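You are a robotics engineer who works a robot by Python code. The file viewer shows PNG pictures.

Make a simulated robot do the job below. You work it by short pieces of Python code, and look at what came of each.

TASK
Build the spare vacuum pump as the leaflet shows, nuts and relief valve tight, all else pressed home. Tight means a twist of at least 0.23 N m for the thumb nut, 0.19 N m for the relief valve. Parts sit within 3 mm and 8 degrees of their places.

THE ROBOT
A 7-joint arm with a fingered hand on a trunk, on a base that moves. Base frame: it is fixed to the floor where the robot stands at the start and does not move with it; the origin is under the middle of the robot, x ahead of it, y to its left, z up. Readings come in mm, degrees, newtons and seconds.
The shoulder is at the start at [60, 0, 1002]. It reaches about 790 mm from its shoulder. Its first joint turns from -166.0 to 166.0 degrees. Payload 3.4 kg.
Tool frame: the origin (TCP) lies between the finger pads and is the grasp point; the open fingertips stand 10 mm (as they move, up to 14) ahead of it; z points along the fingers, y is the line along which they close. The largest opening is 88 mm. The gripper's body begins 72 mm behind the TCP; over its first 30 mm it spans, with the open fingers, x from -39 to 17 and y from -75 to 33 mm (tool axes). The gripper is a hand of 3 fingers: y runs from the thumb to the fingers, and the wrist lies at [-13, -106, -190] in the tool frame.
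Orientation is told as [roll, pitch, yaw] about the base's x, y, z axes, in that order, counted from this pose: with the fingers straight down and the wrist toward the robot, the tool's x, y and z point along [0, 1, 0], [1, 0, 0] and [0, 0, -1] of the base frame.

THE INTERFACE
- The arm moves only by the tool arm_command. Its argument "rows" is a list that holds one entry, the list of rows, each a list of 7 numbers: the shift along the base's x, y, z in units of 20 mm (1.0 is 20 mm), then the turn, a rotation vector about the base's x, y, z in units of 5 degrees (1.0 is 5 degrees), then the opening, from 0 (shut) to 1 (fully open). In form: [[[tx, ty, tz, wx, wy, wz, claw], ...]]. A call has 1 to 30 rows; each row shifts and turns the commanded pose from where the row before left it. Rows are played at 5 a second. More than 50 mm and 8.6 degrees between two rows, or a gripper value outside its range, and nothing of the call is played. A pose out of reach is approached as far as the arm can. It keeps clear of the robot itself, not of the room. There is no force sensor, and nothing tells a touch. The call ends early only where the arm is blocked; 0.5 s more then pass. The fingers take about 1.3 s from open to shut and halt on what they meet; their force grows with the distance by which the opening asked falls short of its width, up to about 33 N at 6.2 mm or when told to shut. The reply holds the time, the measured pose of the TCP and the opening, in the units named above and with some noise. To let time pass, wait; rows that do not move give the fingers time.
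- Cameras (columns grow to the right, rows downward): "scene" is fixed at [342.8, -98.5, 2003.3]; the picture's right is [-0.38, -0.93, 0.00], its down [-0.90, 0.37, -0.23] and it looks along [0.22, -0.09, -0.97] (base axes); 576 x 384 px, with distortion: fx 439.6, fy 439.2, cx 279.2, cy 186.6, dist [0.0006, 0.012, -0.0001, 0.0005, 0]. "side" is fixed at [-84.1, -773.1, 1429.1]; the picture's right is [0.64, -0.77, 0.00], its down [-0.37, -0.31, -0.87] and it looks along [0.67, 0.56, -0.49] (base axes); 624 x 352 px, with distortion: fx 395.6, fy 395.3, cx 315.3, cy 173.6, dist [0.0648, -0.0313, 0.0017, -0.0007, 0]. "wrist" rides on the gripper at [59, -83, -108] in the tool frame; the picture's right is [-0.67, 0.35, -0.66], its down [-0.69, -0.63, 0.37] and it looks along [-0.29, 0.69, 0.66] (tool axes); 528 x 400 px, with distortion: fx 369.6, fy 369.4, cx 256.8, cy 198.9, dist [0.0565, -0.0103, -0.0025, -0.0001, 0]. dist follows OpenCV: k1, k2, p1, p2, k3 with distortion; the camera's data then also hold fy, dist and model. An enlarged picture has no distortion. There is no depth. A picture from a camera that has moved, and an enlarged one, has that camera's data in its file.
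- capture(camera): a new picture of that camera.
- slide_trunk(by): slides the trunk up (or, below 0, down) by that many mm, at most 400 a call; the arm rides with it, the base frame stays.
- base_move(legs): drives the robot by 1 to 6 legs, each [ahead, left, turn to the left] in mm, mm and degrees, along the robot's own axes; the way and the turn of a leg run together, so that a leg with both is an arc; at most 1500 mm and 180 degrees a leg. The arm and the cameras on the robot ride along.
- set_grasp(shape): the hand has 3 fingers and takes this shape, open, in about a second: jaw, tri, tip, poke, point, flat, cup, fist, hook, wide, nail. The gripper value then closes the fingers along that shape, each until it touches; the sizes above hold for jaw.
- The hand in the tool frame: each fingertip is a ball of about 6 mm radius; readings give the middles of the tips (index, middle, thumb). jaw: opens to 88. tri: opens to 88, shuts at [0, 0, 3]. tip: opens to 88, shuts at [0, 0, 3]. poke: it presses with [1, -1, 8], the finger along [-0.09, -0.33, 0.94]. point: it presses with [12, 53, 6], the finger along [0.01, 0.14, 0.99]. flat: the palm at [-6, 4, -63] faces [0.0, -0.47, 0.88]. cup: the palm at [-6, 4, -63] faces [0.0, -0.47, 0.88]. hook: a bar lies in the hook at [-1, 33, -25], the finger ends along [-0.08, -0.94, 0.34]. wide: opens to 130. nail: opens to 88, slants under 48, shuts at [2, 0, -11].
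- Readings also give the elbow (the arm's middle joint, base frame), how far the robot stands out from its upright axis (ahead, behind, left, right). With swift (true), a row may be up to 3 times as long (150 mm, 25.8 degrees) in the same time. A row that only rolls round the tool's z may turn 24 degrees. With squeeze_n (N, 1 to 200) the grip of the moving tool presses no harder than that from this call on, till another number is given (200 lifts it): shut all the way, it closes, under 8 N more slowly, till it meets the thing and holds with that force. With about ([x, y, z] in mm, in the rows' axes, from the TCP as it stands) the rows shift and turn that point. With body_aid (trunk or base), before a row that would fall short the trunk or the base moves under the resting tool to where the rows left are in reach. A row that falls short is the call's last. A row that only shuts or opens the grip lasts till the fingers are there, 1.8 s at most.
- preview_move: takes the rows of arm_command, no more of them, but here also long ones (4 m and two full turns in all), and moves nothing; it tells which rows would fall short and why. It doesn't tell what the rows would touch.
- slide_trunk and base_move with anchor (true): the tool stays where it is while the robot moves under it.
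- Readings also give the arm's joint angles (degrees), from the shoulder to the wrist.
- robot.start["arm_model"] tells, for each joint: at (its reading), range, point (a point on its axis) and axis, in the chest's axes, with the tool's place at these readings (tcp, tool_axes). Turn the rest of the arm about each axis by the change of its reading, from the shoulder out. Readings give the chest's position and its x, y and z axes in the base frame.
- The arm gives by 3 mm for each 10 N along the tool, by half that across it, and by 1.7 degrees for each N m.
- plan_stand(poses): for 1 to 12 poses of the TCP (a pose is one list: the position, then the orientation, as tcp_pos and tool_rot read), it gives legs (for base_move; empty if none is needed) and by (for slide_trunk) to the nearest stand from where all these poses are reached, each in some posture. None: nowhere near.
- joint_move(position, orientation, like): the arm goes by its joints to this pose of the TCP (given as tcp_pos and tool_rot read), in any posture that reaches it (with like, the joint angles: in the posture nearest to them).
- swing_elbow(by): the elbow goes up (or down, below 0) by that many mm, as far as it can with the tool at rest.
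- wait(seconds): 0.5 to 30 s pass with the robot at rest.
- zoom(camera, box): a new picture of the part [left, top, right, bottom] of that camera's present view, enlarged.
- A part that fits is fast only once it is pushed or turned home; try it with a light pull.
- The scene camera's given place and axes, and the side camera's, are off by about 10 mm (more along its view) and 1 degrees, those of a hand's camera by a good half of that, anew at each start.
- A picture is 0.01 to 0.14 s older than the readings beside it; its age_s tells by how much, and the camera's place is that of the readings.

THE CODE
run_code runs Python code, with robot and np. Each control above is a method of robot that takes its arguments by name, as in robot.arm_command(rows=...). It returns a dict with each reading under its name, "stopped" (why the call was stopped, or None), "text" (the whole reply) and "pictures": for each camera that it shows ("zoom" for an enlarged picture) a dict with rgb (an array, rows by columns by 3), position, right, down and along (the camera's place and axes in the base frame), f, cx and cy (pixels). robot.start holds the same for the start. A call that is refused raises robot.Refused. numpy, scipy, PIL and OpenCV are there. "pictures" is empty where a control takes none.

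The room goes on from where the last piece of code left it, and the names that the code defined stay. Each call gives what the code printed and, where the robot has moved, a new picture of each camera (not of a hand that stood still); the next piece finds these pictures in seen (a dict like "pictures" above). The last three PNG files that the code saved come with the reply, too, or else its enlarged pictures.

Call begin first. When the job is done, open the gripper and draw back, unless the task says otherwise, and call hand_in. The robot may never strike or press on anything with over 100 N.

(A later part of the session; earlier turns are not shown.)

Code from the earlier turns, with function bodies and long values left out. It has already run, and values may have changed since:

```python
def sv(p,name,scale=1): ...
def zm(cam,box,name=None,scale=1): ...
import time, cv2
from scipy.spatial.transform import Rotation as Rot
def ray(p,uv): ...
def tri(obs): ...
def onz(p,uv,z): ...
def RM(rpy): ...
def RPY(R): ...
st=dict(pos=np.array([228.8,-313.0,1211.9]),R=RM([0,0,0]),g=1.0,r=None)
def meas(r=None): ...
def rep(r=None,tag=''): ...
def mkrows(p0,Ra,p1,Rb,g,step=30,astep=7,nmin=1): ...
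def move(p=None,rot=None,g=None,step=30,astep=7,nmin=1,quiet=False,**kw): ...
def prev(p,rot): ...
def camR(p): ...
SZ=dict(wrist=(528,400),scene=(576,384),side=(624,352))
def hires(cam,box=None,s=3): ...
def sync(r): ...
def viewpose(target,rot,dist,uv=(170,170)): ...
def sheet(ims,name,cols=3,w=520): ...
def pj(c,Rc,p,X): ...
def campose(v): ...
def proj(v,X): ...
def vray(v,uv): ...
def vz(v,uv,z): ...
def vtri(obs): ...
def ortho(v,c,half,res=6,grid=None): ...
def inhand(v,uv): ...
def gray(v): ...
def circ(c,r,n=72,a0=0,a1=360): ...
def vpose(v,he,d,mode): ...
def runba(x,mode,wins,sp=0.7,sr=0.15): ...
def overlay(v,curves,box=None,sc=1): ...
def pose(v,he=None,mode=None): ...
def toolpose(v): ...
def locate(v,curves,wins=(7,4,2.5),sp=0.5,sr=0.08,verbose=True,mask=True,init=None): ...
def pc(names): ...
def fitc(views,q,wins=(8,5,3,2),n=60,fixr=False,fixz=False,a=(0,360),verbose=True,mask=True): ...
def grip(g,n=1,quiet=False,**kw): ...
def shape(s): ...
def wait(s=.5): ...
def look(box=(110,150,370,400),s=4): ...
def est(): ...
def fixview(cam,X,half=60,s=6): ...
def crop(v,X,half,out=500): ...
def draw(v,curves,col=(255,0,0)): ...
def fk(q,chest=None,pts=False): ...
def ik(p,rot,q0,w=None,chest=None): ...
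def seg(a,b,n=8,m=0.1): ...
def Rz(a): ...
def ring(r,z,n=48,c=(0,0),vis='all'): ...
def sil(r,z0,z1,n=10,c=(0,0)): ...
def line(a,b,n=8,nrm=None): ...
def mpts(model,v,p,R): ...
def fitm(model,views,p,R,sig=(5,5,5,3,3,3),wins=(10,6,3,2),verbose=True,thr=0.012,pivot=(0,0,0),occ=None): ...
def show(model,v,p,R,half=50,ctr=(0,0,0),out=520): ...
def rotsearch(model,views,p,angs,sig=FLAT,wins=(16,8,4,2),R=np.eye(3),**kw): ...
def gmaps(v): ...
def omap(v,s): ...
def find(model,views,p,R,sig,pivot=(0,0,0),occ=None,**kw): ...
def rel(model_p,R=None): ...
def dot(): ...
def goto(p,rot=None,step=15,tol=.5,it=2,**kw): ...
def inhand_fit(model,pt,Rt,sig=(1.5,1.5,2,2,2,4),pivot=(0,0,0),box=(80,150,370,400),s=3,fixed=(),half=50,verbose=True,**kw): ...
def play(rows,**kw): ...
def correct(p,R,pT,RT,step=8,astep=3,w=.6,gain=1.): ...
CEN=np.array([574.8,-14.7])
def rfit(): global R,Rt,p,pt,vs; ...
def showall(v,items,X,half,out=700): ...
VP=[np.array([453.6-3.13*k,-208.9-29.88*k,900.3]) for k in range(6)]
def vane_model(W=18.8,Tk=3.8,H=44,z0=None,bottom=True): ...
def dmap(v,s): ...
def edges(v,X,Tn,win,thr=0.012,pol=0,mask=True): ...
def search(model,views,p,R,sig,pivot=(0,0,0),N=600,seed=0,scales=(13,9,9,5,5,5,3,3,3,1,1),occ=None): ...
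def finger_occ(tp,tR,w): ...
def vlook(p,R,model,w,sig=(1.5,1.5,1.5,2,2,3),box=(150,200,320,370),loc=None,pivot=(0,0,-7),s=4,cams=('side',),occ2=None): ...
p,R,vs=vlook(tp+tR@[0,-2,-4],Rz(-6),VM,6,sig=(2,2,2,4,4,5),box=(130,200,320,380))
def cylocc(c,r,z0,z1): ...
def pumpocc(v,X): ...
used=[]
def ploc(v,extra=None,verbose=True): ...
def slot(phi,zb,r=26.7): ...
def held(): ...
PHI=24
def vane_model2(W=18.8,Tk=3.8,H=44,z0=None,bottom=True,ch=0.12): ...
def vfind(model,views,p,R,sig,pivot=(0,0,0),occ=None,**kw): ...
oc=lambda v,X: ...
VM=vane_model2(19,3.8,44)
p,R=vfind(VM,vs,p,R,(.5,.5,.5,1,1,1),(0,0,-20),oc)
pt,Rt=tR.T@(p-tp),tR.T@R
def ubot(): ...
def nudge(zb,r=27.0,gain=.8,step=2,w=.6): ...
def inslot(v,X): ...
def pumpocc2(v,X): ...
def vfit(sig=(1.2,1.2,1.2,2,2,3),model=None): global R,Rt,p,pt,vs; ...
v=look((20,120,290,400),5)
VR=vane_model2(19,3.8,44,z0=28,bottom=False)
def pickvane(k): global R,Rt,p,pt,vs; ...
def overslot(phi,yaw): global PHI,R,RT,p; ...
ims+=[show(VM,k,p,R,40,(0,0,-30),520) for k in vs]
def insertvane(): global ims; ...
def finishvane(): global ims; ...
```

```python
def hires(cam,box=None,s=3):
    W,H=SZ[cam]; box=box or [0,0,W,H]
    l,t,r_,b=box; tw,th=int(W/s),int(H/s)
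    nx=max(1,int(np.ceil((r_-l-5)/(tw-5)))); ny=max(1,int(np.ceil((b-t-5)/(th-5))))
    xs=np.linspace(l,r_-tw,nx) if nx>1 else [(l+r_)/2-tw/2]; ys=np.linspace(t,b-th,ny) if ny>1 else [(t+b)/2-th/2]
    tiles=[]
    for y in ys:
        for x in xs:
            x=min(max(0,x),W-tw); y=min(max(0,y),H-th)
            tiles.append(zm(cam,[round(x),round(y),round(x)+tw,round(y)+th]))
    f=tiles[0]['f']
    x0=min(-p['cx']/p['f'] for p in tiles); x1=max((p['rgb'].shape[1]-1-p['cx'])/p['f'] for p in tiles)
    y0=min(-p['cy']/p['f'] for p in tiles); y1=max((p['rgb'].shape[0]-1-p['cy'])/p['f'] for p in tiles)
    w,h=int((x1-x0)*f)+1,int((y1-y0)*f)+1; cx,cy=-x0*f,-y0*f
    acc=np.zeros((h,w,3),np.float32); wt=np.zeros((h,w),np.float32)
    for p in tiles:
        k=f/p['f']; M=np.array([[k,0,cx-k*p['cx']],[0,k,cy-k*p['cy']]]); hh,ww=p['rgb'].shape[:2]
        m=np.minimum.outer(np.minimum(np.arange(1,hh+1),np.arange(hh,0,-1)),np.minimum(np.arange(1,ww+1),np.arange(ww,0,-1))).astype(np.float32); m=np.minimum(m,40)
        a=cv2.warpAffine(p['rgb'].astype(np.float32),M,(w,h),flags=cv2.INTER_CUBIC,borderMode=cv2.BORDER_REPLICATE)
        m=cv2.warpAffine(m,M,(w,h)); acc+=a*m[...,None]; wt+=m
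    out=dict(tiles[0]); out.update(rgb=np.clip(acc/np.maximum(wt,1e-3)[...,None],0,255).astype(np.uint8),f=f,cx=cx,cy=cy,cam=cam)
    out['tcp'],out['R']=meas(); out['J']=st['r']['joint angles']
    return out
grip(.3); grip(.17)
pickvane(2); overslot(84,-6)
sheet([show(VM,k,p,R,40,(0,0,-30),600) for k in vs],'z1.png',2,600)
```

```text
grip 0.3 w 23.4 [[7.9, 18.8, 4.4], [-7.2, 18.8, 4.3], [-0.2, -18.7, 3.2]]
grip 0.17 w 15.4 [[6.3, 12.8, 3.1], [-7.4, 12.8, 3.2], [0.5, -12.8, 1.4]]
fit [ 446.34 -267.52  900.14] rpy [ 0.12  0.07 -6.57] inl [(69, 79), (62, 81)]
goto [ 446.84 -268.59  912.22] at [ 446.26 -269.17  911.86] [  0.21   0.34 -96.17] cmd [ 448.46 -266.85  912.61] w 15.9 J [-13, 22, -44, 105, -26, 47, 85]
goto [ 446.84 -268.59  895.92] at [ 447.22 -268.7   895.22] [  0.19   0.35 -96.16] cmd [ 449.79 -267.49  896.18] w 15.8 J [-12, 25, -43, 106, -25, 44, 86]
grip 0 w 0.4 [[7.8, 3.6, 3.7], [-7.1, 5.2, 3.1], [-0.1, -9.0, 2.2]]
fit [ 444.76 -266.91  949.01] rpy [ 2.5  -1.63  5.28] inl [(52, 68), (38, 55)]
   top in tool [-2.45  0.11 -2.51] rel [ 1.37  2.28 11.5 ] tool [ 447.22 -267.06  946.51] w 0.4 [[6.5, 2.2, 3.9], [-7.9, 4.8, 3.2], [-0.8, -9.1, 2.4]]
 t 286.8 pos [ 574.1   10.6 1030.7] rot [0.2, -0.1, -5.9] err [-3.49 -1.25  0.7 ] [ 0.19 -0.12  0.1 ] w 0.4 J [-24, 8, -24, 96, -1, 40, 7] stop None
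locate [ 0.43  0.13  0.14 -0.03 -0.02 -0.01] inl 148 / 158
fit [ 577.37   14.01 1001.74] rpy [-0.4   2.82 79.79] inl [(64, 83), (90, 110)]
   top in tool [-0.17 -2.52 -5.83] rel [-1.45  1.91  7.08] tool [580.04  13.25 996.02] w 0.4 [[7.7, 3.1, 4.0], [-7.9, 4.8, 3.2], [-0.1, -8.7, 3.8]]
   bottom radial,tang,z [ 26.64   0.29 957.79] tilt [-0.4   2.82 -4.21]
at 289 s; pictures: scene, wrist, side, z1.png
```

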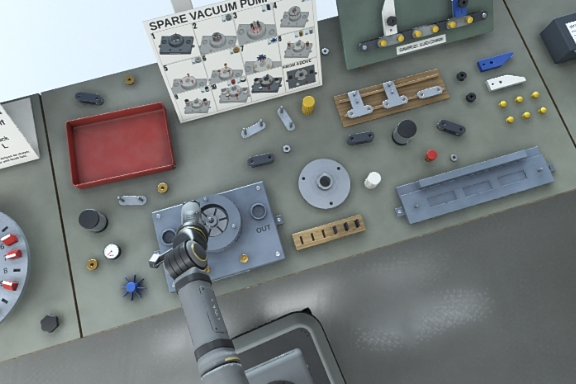

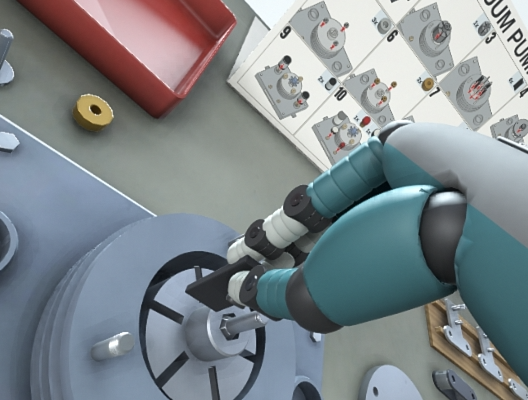

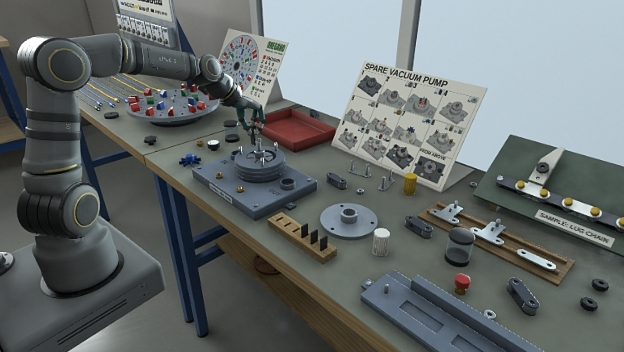

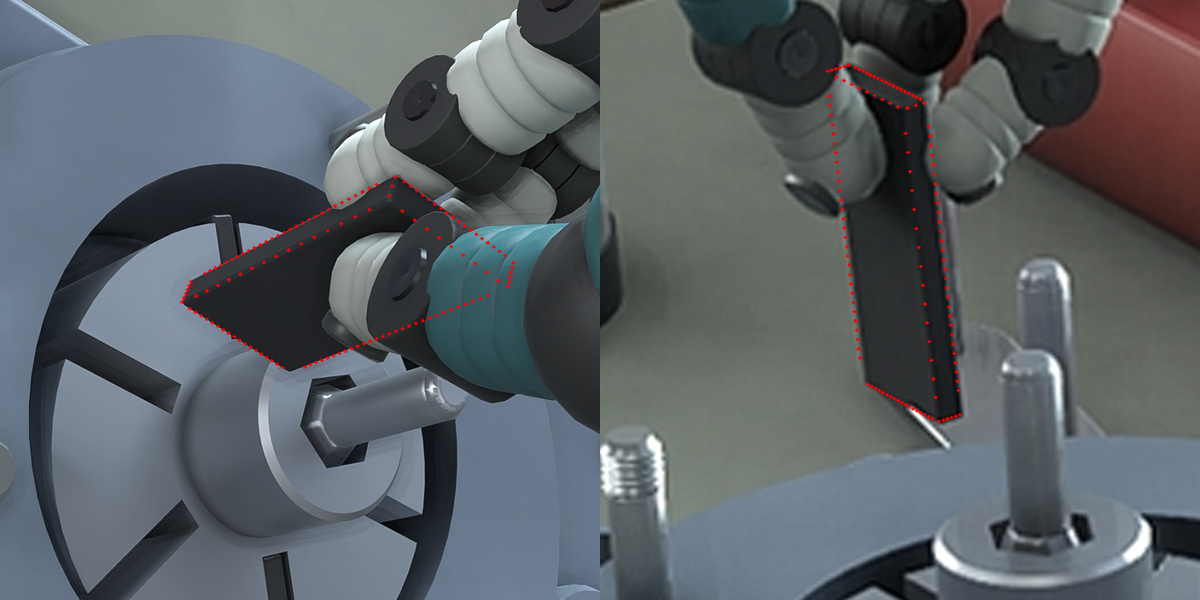

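```python
insertvane()
```

```text
locate [-0.38  1.01  0.28  0.02  0.07 -0.03] inl 104 / 110
fit [578.02  11.71 981.24] rpy [ 3.08 -0.61 88.96] inl [(73, 88), (71, 90)]
   top in tool [-0.69 -1.86 -5.7 ] rel [-0.73  4.87 12.35] tool [580.17  12.08 975.61] w 0.4 [[7.8, 2.1, 2.9], [-7.2, 5.6, 3.5], [0.0, -9.6, 1.8]]
   bottom radial,tang,z [ 26.87   1.95 937.3 ] tilt [ 3.08 -0.61  4.96]
locate [ 0.59  0.35  0.52 -0.04  0.04 -0.07] inl 92 / 96
fit [578.21  12.7  974.86] rpy [-0.34  0.09 84.24] inl [(79, 89), (71, 85)]
   top in tool [-0.58 -2.05 -5.97] rel [-0.79  4.86 12.3 ] tool [580.87  12.63 969.11] w 0.4 [[7.8, 2.1, 2.9], [-7.2, 5.6, 3.5], [0.0, -9.6, 1.8]]
   bottom radial,tang,z [ 27.55  -0.78 930.85] tilt [-0.34  0.09  0.24]
locate [-0.21  0.65  0.6   0.02  0.03 -0.01] inl 88 / 91
fit [578.09  11.63 973.37] rpy [-0.03  0.04 83.72] inl [(76, 87), (77, 86)]
   top in tool [-0.62 -1.81 -5.84] rel [-0.79  5.13 11.8 ] tool [580.53  11.67 967.74] w 0.4 [[7.8, 2.1, 2.9], [-7.2, 5.6, 3.5], [0.0, -9.6, 1.8]]
   bottom radial,tang,z [ 26.5   -0.54 929.36] tilt [-0.03  0.04 -0.28]
locate [ 0.65  0.63 -0.03 -0.02  0.03 -0.06] inl 93 / 95
fit [578.19  12.44 974.25] rpy [ 0.46  0.49 80.66] inl [(76, 87), (80, 88)]
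   top in tool [-0.23 -1.55 -5.86] rel [-1.56  5.56  8.73] tool [580.26  12.2  968.55] w 0.4 [[6.9, 3.3, 4.1], [-7.4, 5.2, 2.7], [0.7, -8.5, 1.3]]
   bottom radial,tang,z [ 27.    -0.16 930.24] tilt [ 0.46  0.49 -3.34]
locate [ 0.85  0.    0.45 -0.03  0.05 -0.07] inl 93 / 95
fit [577.96  12.69 969.15] rpy [ 0.2   0.83 80.99] inl [(59, 62), (61, 67)]
   top in tool [ 0.07 -1.75 -6.1 ] rel [-1.79  5.3   9.01] tool [580.14  12.09 963.21] w 0.4 [[6.9, 3.3, 4.1], [-7.4, 5.2, 2.7], [-0.1, -7.7, 1.7]]
   bottom radial,tang,z [ 26.95  -0.09 925.14] tilt [ 0.2   0.83 -3.01]
locate [ 0.04  0.27 -0.2  -0.01  0.05 -0.04] inl 75 / 77
fit [577.48  11.72 957.58] rpy [-0.18  0.35 80.68] inl [(40, 44), (36, 46)]
   top in tool [-0.08 -1.83 -6.16] rel [-1.36  4.92  8.73] tool [579.8   11.25 951.6 ] w 0.4 [[6.9, 3.3, 4.1], [-7.4, 5.2, 2.7], [-0.1, -7.7, 1.7]]
   bottom radial,tang,z [ 26.29  -0.04 913.56] tilt [-0.18  0.35 -3.32]
grip 0.16 w 12.7 [[7.6, 13.3, 2.8], [-6.7, 12.3, 3.1], [0.1, -13.8, 3.0]]
 t 302.9 pos [ 547.4  -11.3 1021.2] rot [0.1, 0.0, -18.2] err [-2.1   0.29  1.2 ] [ 0.09 -0.03  0.11] w 12.8 J [-30, 2, -29, 103, -16, 40, 28] stop None
locate [ 0.86 -0.31 -0.33 -0.01 -0.02  0.  ] inl 271 / 294
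at 303 s; pictures: scene, wrist, side, z1.png
```

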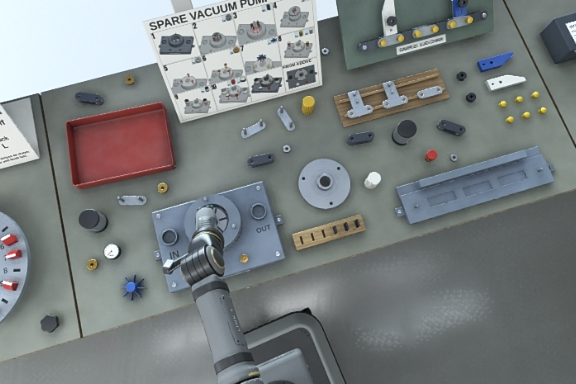

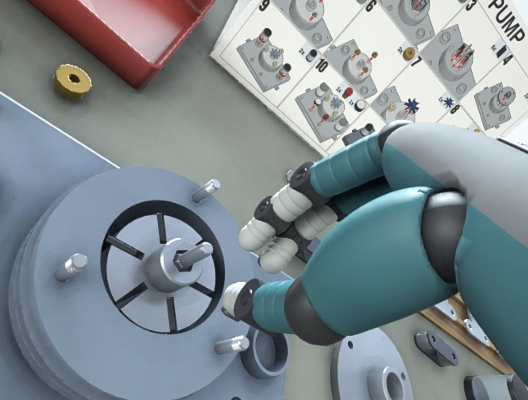

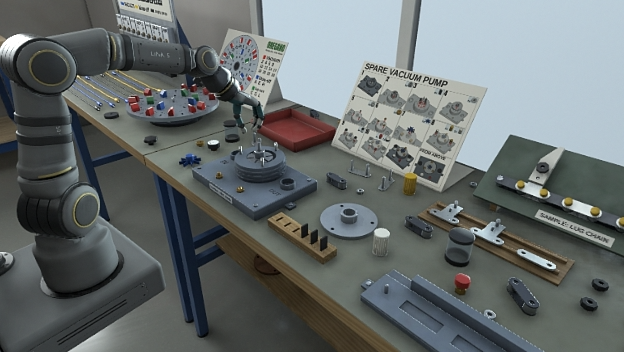

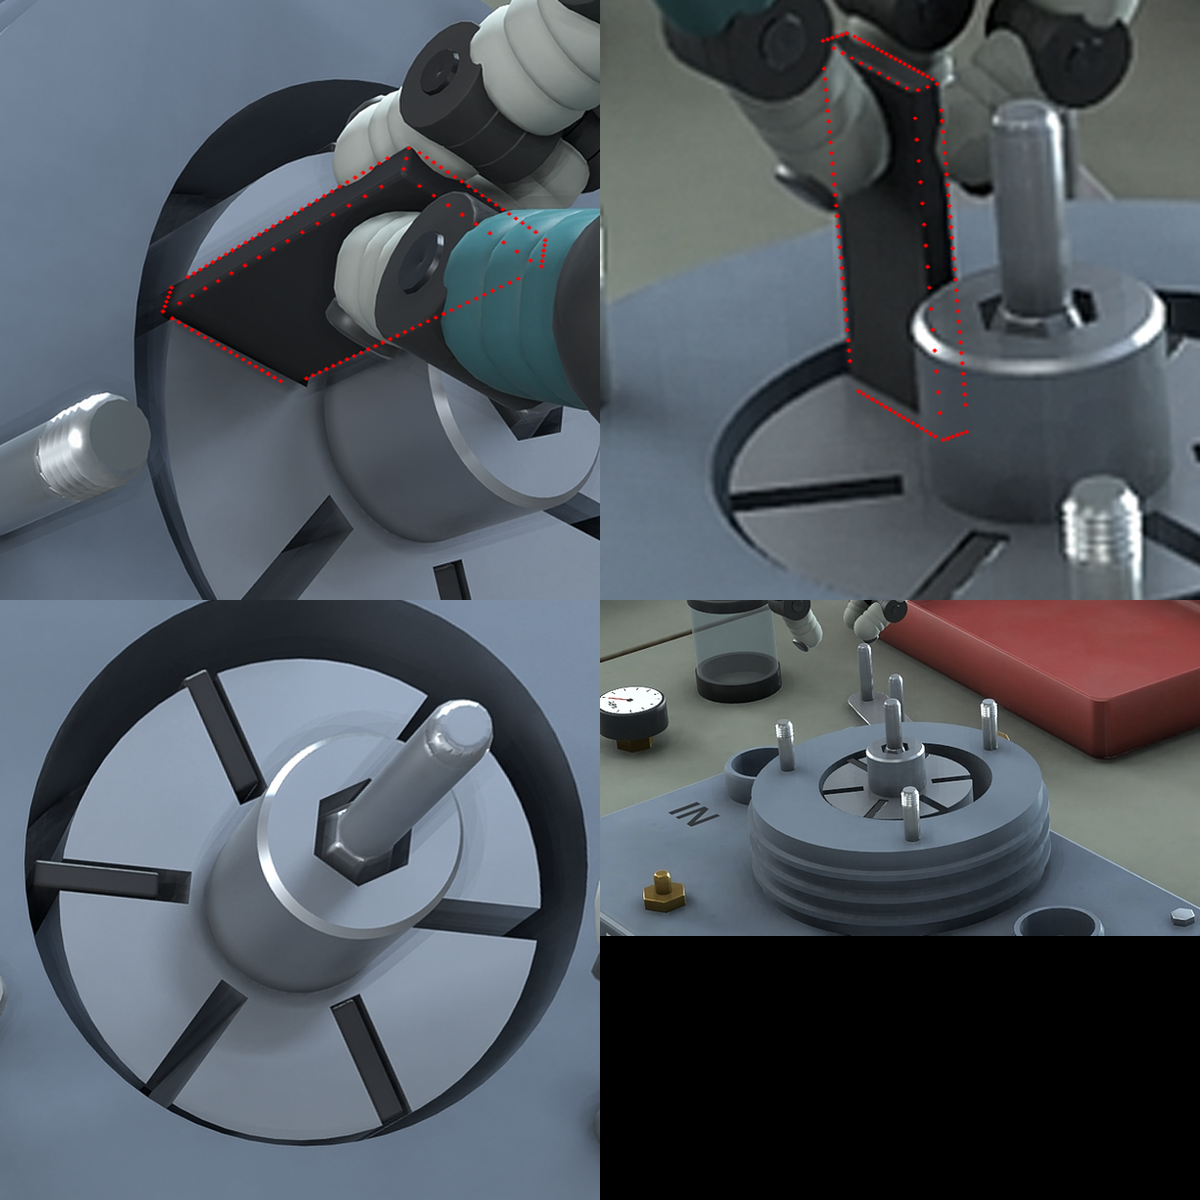

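```python
move([560,0,990],[0,20,-80],step=15); wait()
v=look((20,60,290,400),5); ploc(v)
VT=vane_model2(19,3.8,44,z0=3,bottom=False)
sheet([ortho(v,[*slot(84,0,30)[:2],926.3],20,18,5),crop(v,slot(84,875,32),28,720)],'z1.png',2,720)
```

```text
t 306.0 pos [558.9  -1.  988.6] rot [0.4, 20.0, -80.0] err [-1.1 -1.  -1.4] [ 0.07 -0.37 -0.14] w 12.8 J [-29, 28, -36, 76, 0, 77, 77] stop None
locate [-0.3   0.82 -0.11 -0.01  0.02  0.04] inl 234 / 269
at 306 s; pictures: scene, wrist, side, z1.png
```

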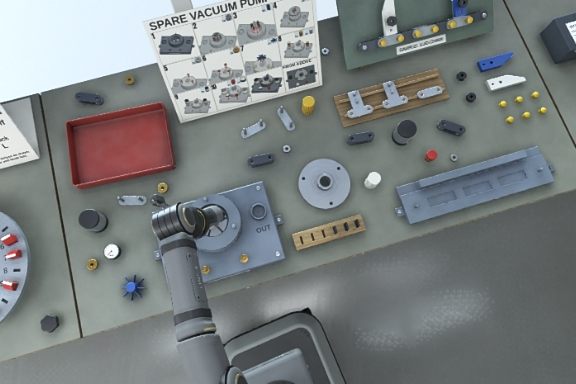

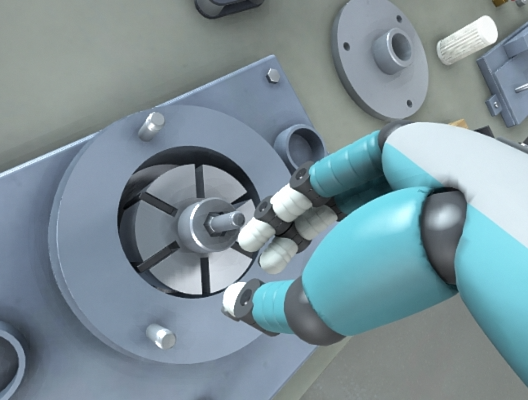

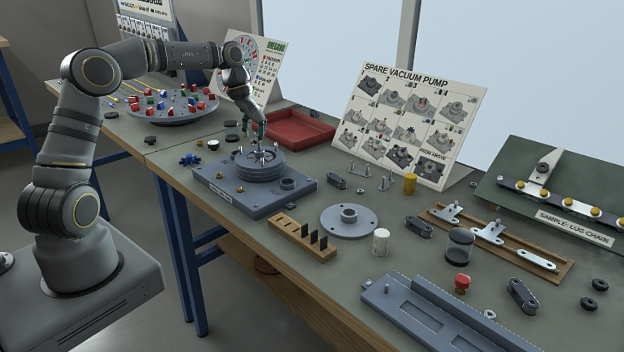

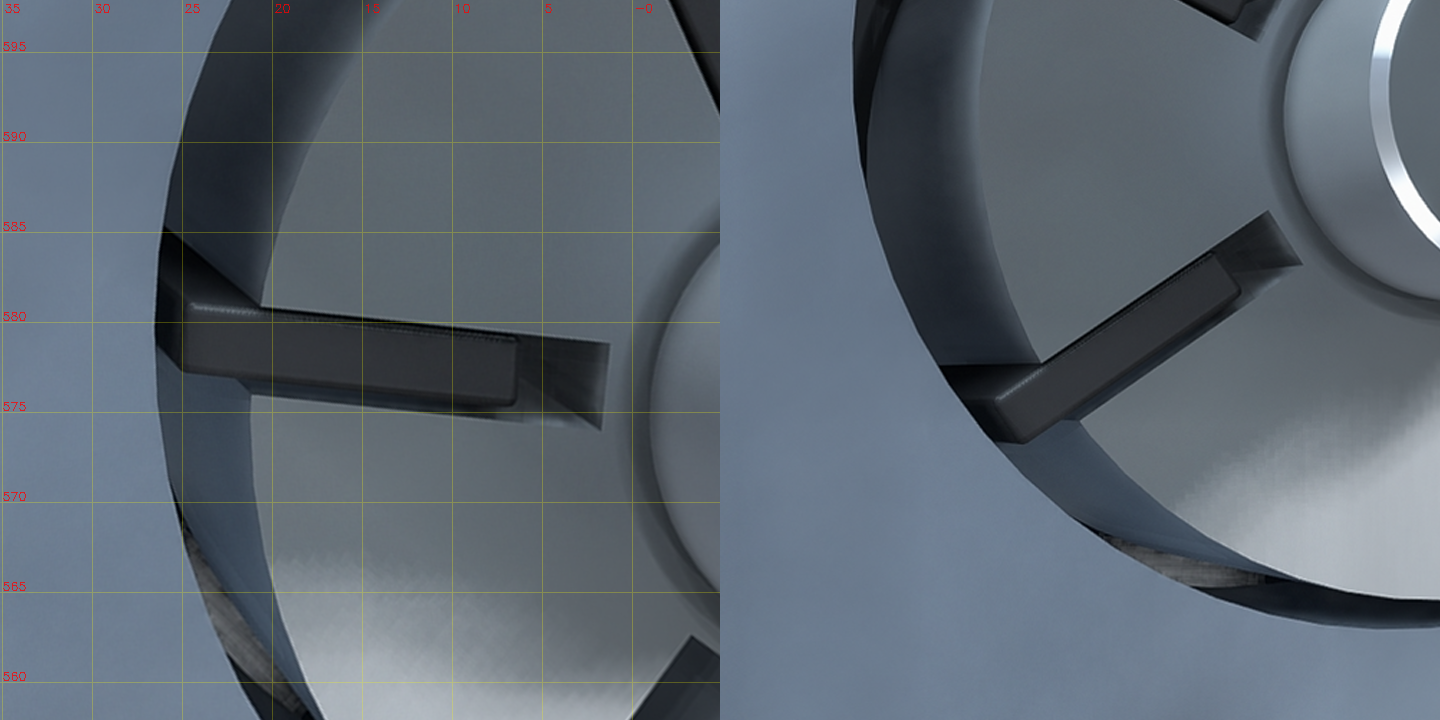

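```python
move([560,0,1050],[0,0,-40],step=20); ims=[]
for sh in ('poke','point'):
    shape(sh); wait(1); print(st['r']['fingertips'])
    ims+=[crop(fixview('side',st['pos']+[10,-10,30],75),st['pos']+[10,-10,30],75,600),look((150,100,420,400),2)]
sheet(ims,'z1.png',2,600)
```

```text
t 308.6 pos [ 557.3    1.5 1050.9] rot [0.1, 0.2, -39.8] err [-2.7  1.5  0.9] [0.21 0.09 0.2 ] w 12.8 J [-39, 10, -35, 91, -24, 57, 55] stop None
poke 0.0 [[1.4, -2.6, 1.0], [-8.1, -2.7, -36.1], [11.5, 3.6, -29.7]]
[[2.1, 0.0, 1.8], [-7.9, -2.4, -40.6], [5.0, -2.5, -34.6]]
point 0.0 [[12.5, 52.9, 1.1], [-7.1, -7.2, -42.4], [15.3, 27.6, -21.5]]
[[10.9, 49.7, 1.7], [-8.1, -5.7, -47.8], [15.4, 26.0, -22.6]]
at 314 s; pictures: scene, wrist, side, z1.png
```

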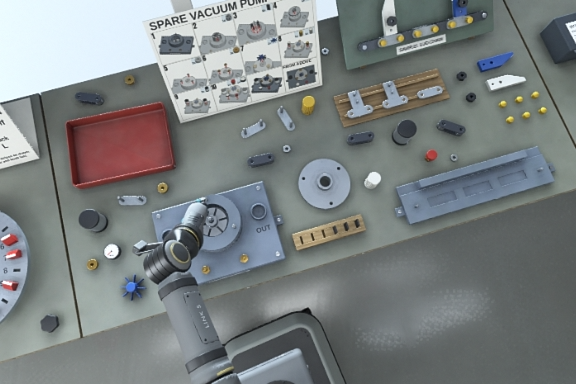

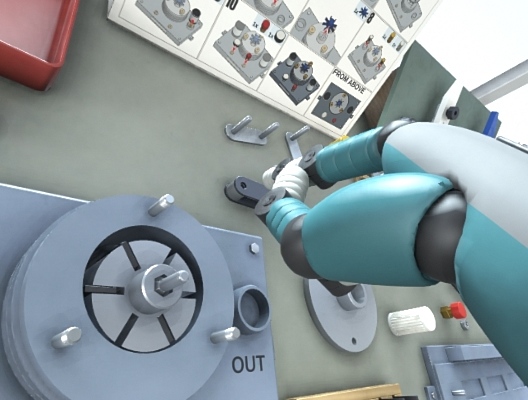

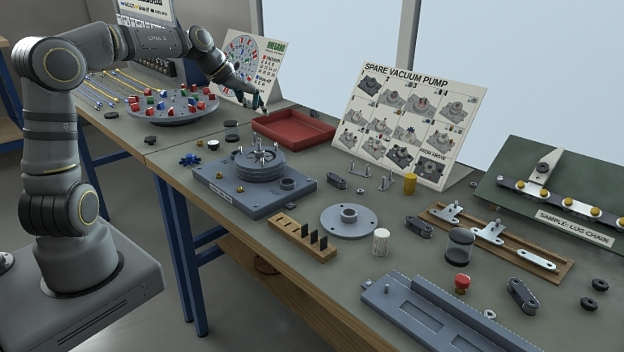

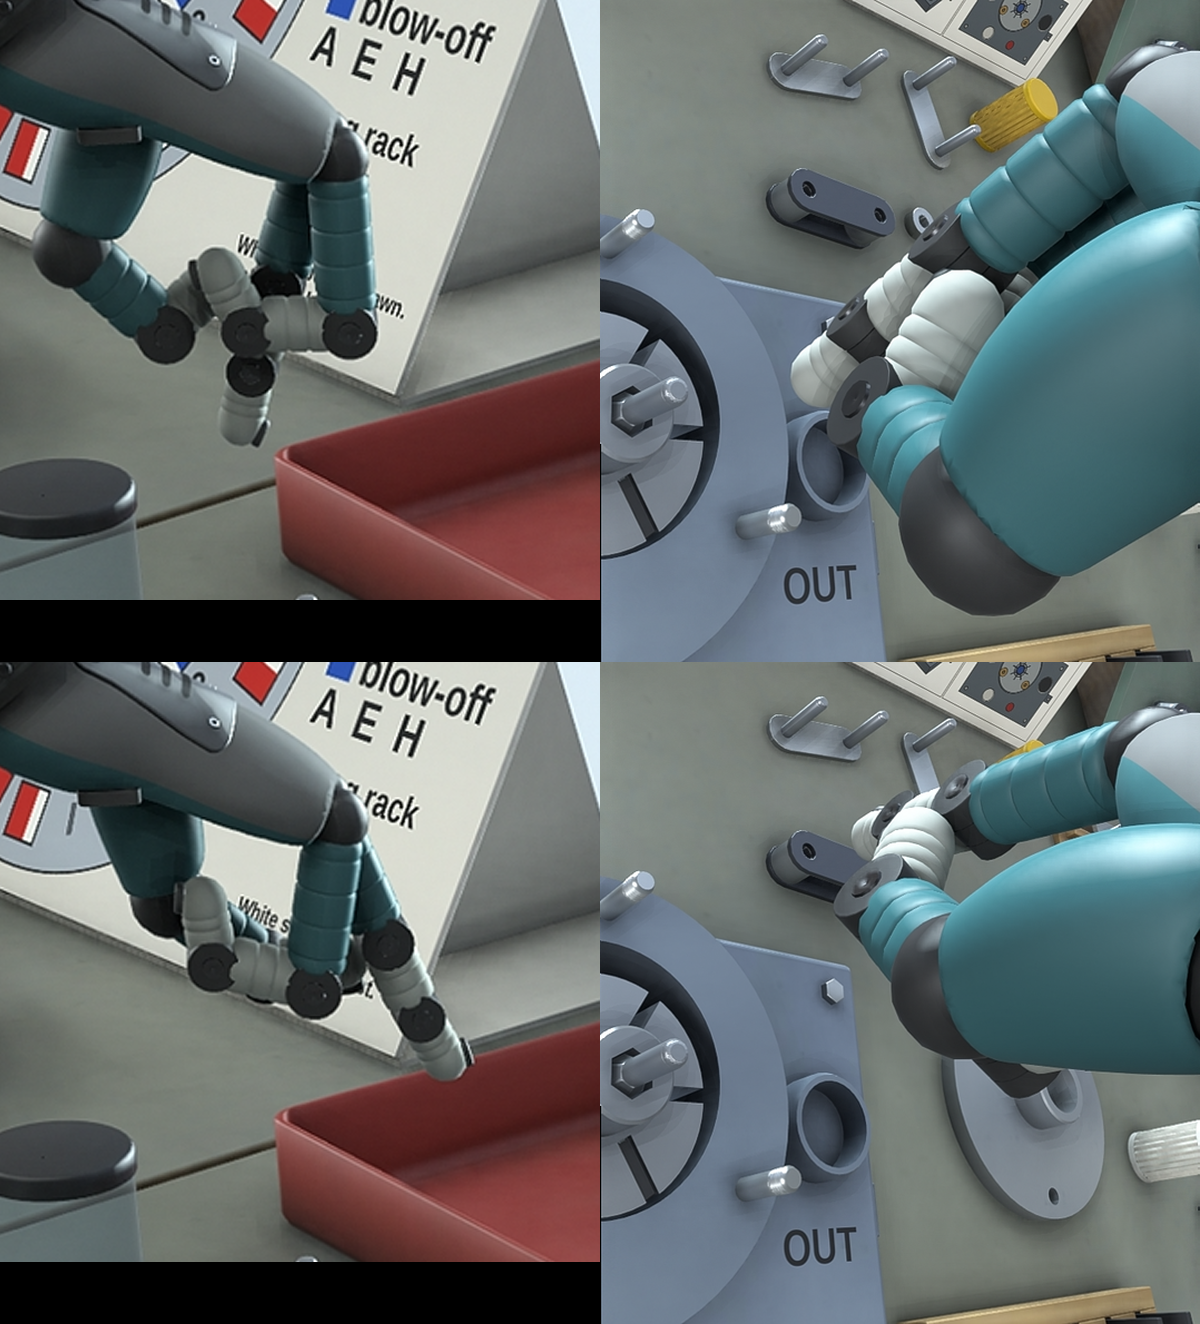

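```python
shape('poke'); wait(1); print(st['r']['fingertips'])
def polar(r,phi,z,t=0): return np.array([*CEN,0])+Rz(phi)@[r,t,z]
RP1=Rot.from_rotvec(Rz(84)@[0,10,0],degrees=True).as_matrix()@RM([0,0,-96]); print(RPY(RP1), RP1[:,2])
TIP=np.array([1.5,-1,2.])
move(polar(38,84,1020)-RP1@TIP,RP1,step=20); goto(polar(38,84,938)-RP1@TIP,RP1,step=12)
def ball(r=6):
    def f(cam):
        L=np.linalg.norm(cam); n=cam/L; a=np.cross(n,[0,0,1.]); a/=np.linalg.norm(a); b=np.cross(n,a); t=np.radians(np.arange(0,360,9)); e=np.outer(np.cos(t),a)+np.outer(np.sin(t),b)
        X=n*r*r/L+e*r*np.sqrt(1-r*r/L/L); Tn=np.cross(n,e); k=X[:,2]<1.5; return X[k],Tn[k]
    return [f]
def tipfit():
    v=look((70,190,330,400),4); ploc(v); tp,tR=toolpose(v); d=fixview('side',tp,45)
    b,_=find(ball(6.3),[v,d],tp+tR@TIP,np.eye(3),(1.5,1.5,1.5,.01,.01,.01)); print('tip in tool',tR.T@(b-tp),'polar',Rz(84).T@(b-[*CEN,0]))
    return b,v,d
b,v,d=tipfit()
sheet([show(ball(6.3),k,b,np.eye(3),45,(0,0,0),700) for k in (v,d)],'z1.png',2,700)
```

```text
poke 0.0 [[2.2, -2.8, 1.5], [-8.2, -2.8, -36.9], [13.2, 4.2, -31.5]]
[[2.3, 0.5, 1.4], [-7.2, -3.0, -39.9], [4.4, -2.6, -33.9]]
[  0. -10. -96.] [-0.02 -0.17 -0.98]
 t 318.8 pos [ 574.6   21.5 1021.9] rot [0.0, -9.9, -95.7] err [-2.61 -1.11 -0.24] [ 0.1  -0.01  0.3 ] w 0.0 J [-36, 46, -38, 51, -19, 99, 99] stop None
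goto [577.21  22.61 940.14] at [577.42  23.56 940.75] [  0.02  -9.94 -96.02] cmd [578.04  22.26 939.98] w 0.0 J [-38, 49, -37, 62, -18, 89, 107]
locate [-0.83 -0.97 -0.34  0.02 -0.02 -0.02] inl 45 / 45
fit [578.78  21.92 938.74] rpy [-0. -0. -0.] inl [(8, 13), (13, 19)]
tip in tool [2.26 0.21 1.67] polar [ 36.83  -0.13 938.74]
at 323 s; pictures: scene, wrist, side, z1.png
```

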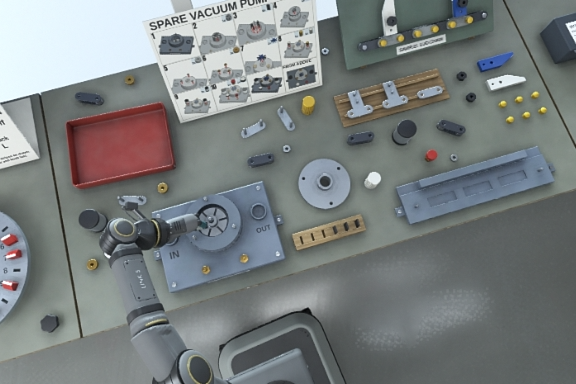

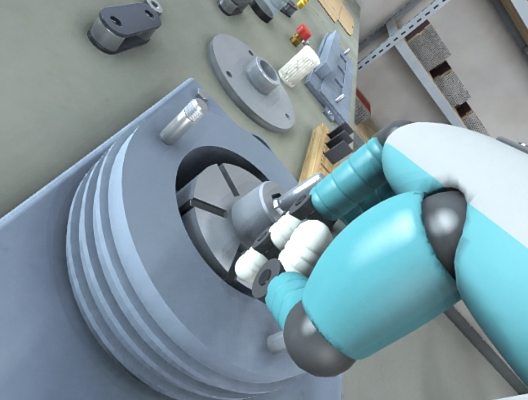

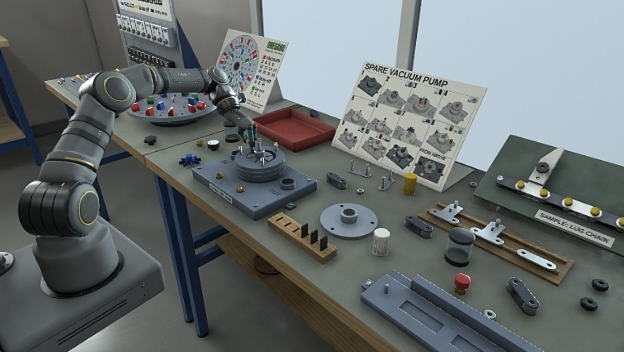

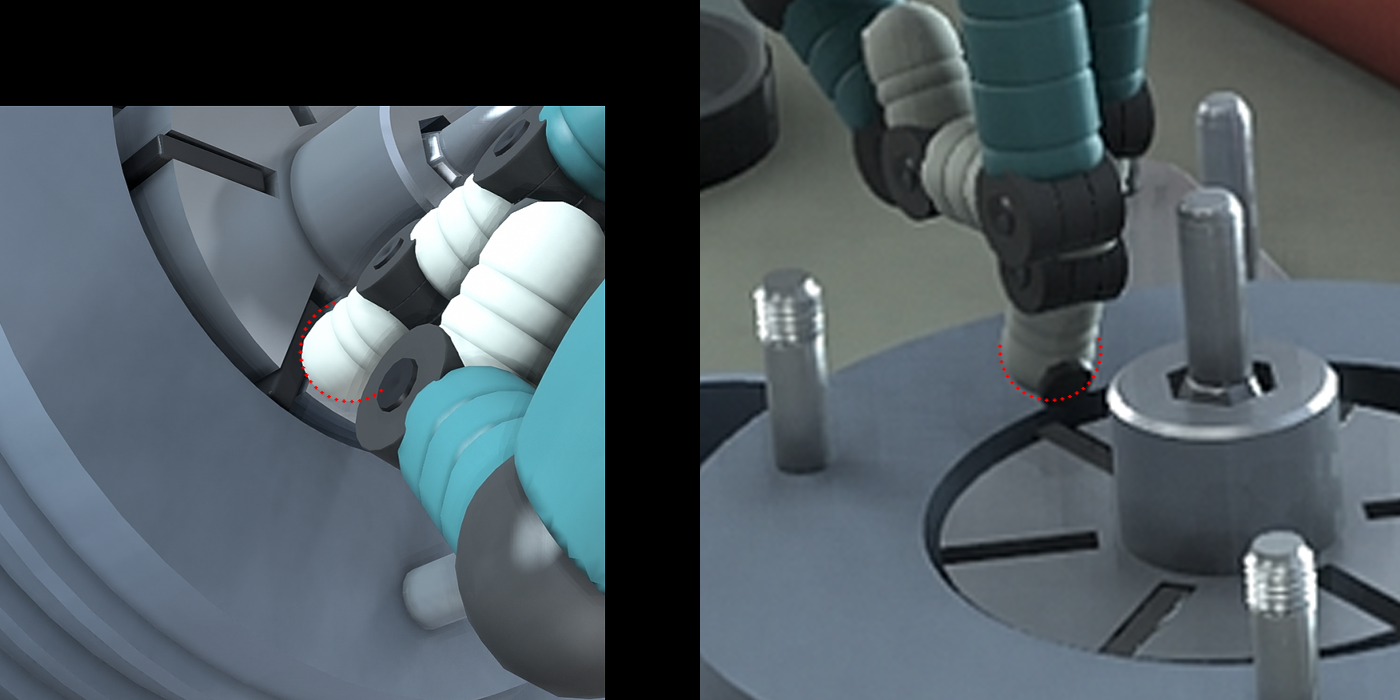

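```python
def gapview():
    v=look((150,200,300,340),6); tp,tR=toolpose(v); print(st['r']['tcp_pos'],st['pos'],st['r']['fingertips'][0]); return crop(v,polar(27,84,927),22,400)
er=Rz(84)[:,0]; ims=[]
move(st['pos']+1.0*er+[0,0,-5],step=2.5,quiet=True); wait(); ims.append(gapview())
move(st['pos']+[0,0,-4],step=2,quiet=True); wait(); ims.append(gapview())
for i in range(4):
    move(st['pos']-2*er,step=.7,quiet=True); wait(); ims.append(gapview())
move(st['pos']+[0,0,12],step=2,quiet=True); wait(); ims.append(gapview())
sheet(ims,'z1.png',4,400)
```

```text
[578.2, 23.5, 934.9] [578.15  23.25 934.98] [2.3, 0.5, 1.4]
[577.5, 22.7, 934.0] [578.15  23.25 930.98] [1.8, 1.2, 2.2]
[576.1, 20.4, 934.2] [577.94  21.26 930.98] [2.2, -6.8, 0.1]
[576.0, 19.1, 934.1] [577.73  19.27 930.98] [2.6, -6.1, -0.3]
[573.8, 17.6, 934.2] [577.52  17.28 930.98] [3.2, -7.1, -0.5]
[575.4, 15.1, 932.8] [577.31  15.29 930.98] [3.0, -7.6, -0.7]
[574.3, 15.5, 942.5] [577.31  15.29 942.98] [2.2, -1.6, 2.5]
at 335 s; pictures: scene, wrist, side, z1.png
```

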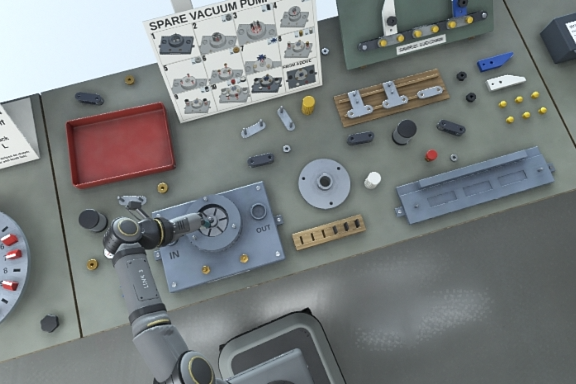

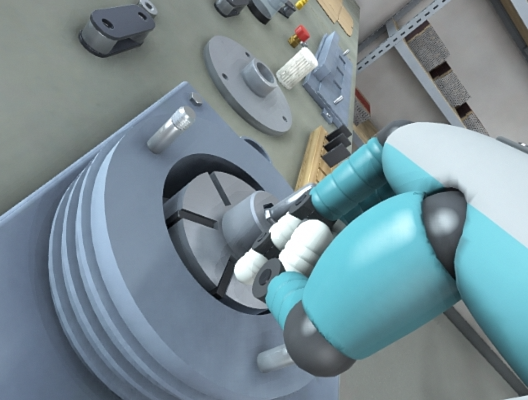

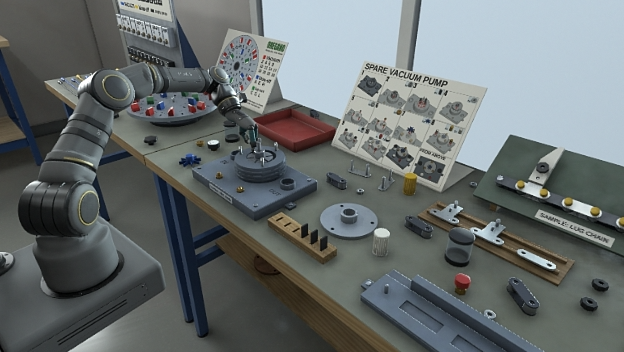

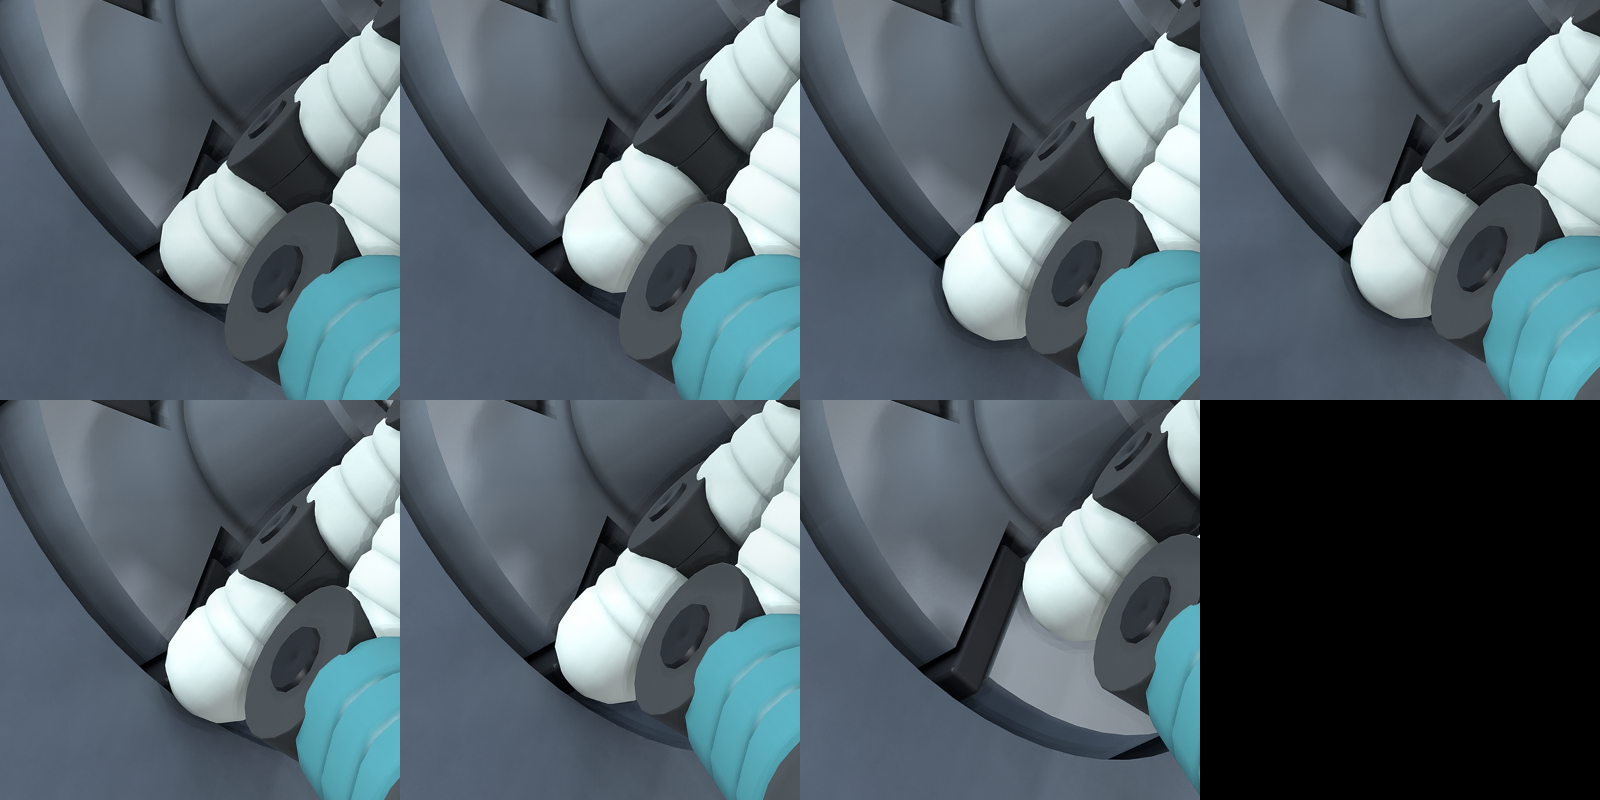

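```python
def portho(v,phi,r=28,z=926.3,half=16,res=20):
    n=int(2*half*res); a=(np.arange(n)-(n-1)/2)/res; m=n//2
    X=np.array([*CEN,z])+(r+a[None,:,None])*Rz(phi)[:,0]-a[n//4:n-n//4,None,None]*Rz(phi)[:,1]
    uv=proj(v,X).astype(np.float32); im=cv2.remap(v['rgb'],uv[...,0],uv[...,1],cv2.INTER_CUBIC)
    im=np.ascontiguousarray((255*(im/255.)**.6).astype(np.uint8))
    for t in range(int(r-half)+1,int(r+half)):
        k=int((t-r)*res+(n-1)/2); cv2.line(im,(k,m//2+55),(k,m//2+(75 if t%5==0 else 65)),(255,0,0),1)
        if t%5==0: cv2.putText(im,str(t),(k-9,m//2+92),0,.5,(255,0,0),1)
    cv2.putText(im,'slot %d'%phi,(5,18),0,.6,(255,0,0),2)
    return im
move(st['pos']+[0,0,50],step=12,quiet=True); move([560,0,1005],[0,20,-80],step=15); wait()
v=look((20,60,290,400),5); ploc(v)
sheet([portho(v,a) for a in used],'z1.png',2,640)
```

```text
t 337.8 pos [ 557.9   -0.4 1005.2] rot [0.4, 19.8, -79.6] err [-2.1 -0.4  0.2] [-0.13 -0.41  0.26] w 0.0 J [-26, 26, -31, 74, -4, 79, 78] stop None
locate [-0.11 -0.21  0.3  -0.02 -0.01 -0.02] inl 261 / 298
at 338 s; pictures: scene, wrist, side, z1.png
```

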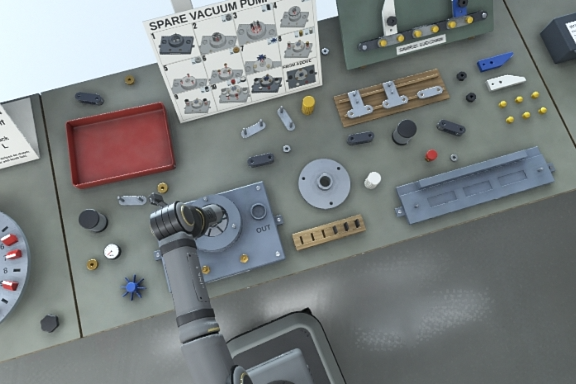

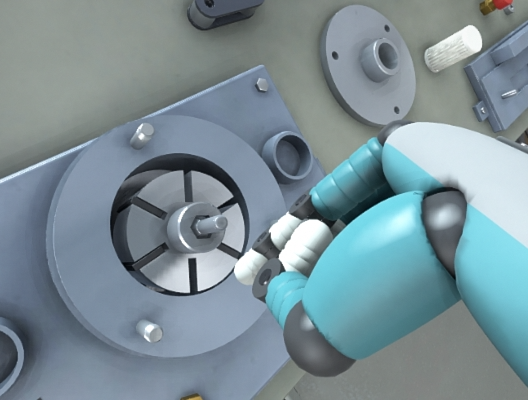

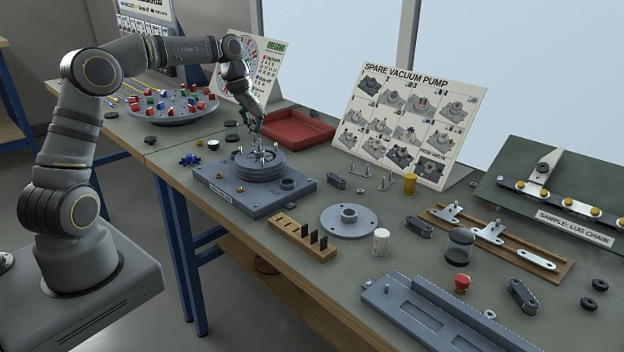

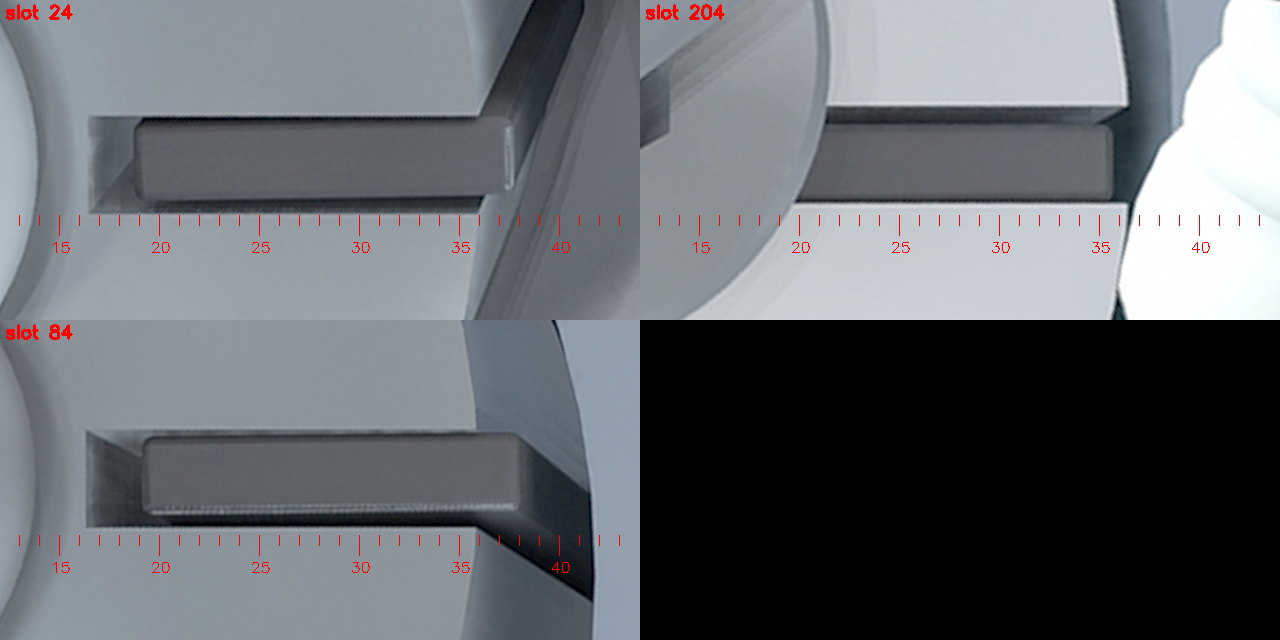

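```python
TIP=np.array([2.2,0,1.7])
def dragvane(phi,yaw,r0,dist=9,press=3.0):
    Rr=Rot.from_rotvec(Rz(phi)@[0,10,0],degrees=True).as_matrix()@RM([0,0,yaw]); er=Rz(phi)[:,0]
    move([*st['pos'][:2],max(1015,st['pos'][2])],quiet=True)
    move(polar(r0,phi,1015)-Rr@TIP,Rr,step=20,quiet=True); move(polar(r0,phi,937)-Rr@TIP,step=12,quiet=True); wait()
    for i in range(2):
        v=look((70,190,330,400),3); ploc(v,verbose=False); tp,tR=toolpose(v); b=tp+tR@TIP; e=polar(r0,phi,937)-b; print(e)
        if np.linalg.norm(e[:2])<.6: break
        move(st['pos']+e*[1,1,0],quiet=True); wait(.6)
    move(st['pos']+[0,0,932.3-press-b[2]],step=2,quiet=True); wait()
    move(st['pos']-dist*er,step=.7,quiet=True); wait(); print(st['r']['tcp_pos'],st['pos'],st['r']['fingertips'][0])
    move(st['pos']+[0,0,8],step=2,quiet=True); move(st['pos']+5*er+[0,0,70],step=12,quiet=True)
dragvane(84,-96,37,11); dragvane(24,-80,37,8)
move([560,0,1010],[0,20,-80],step=15); wait()
v=look((20,60,290,400),5); ploc(v)
sheet([portho(v,a) for a in used],'z1.png',2,640)
```

```text
[ 3.14  1.1  -0.55]
[-0.32  0.46 -0.19]
[575.6, 12.7, 936.5] [578.5   12.78 930.78] [0.9, 2.3, 2.7]
[ 2.81  2.07 -0.49]
[ 0.21 -0.32 -0.6 ]
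[601.4, -2.0, 934.7] [602.23  -1.08 930.75] [1.8, 0.5, 2.7]
 t 368.5 pos [ 557.4   -2.  1011.4] rot [0.4, 20.1, -79.5] err [-2.6 -2.   1.4] [ 0.17 -0.35  0.36] w 0.0 J [-24, 26, -28, 73, -5, 80, 79] stop None
locate [ 0.17  0.32 -0.69 -0.02  0.01 -0.11] inl 198 / 237
at 369 s; pictures: scene, wrist, side, z1.png
```

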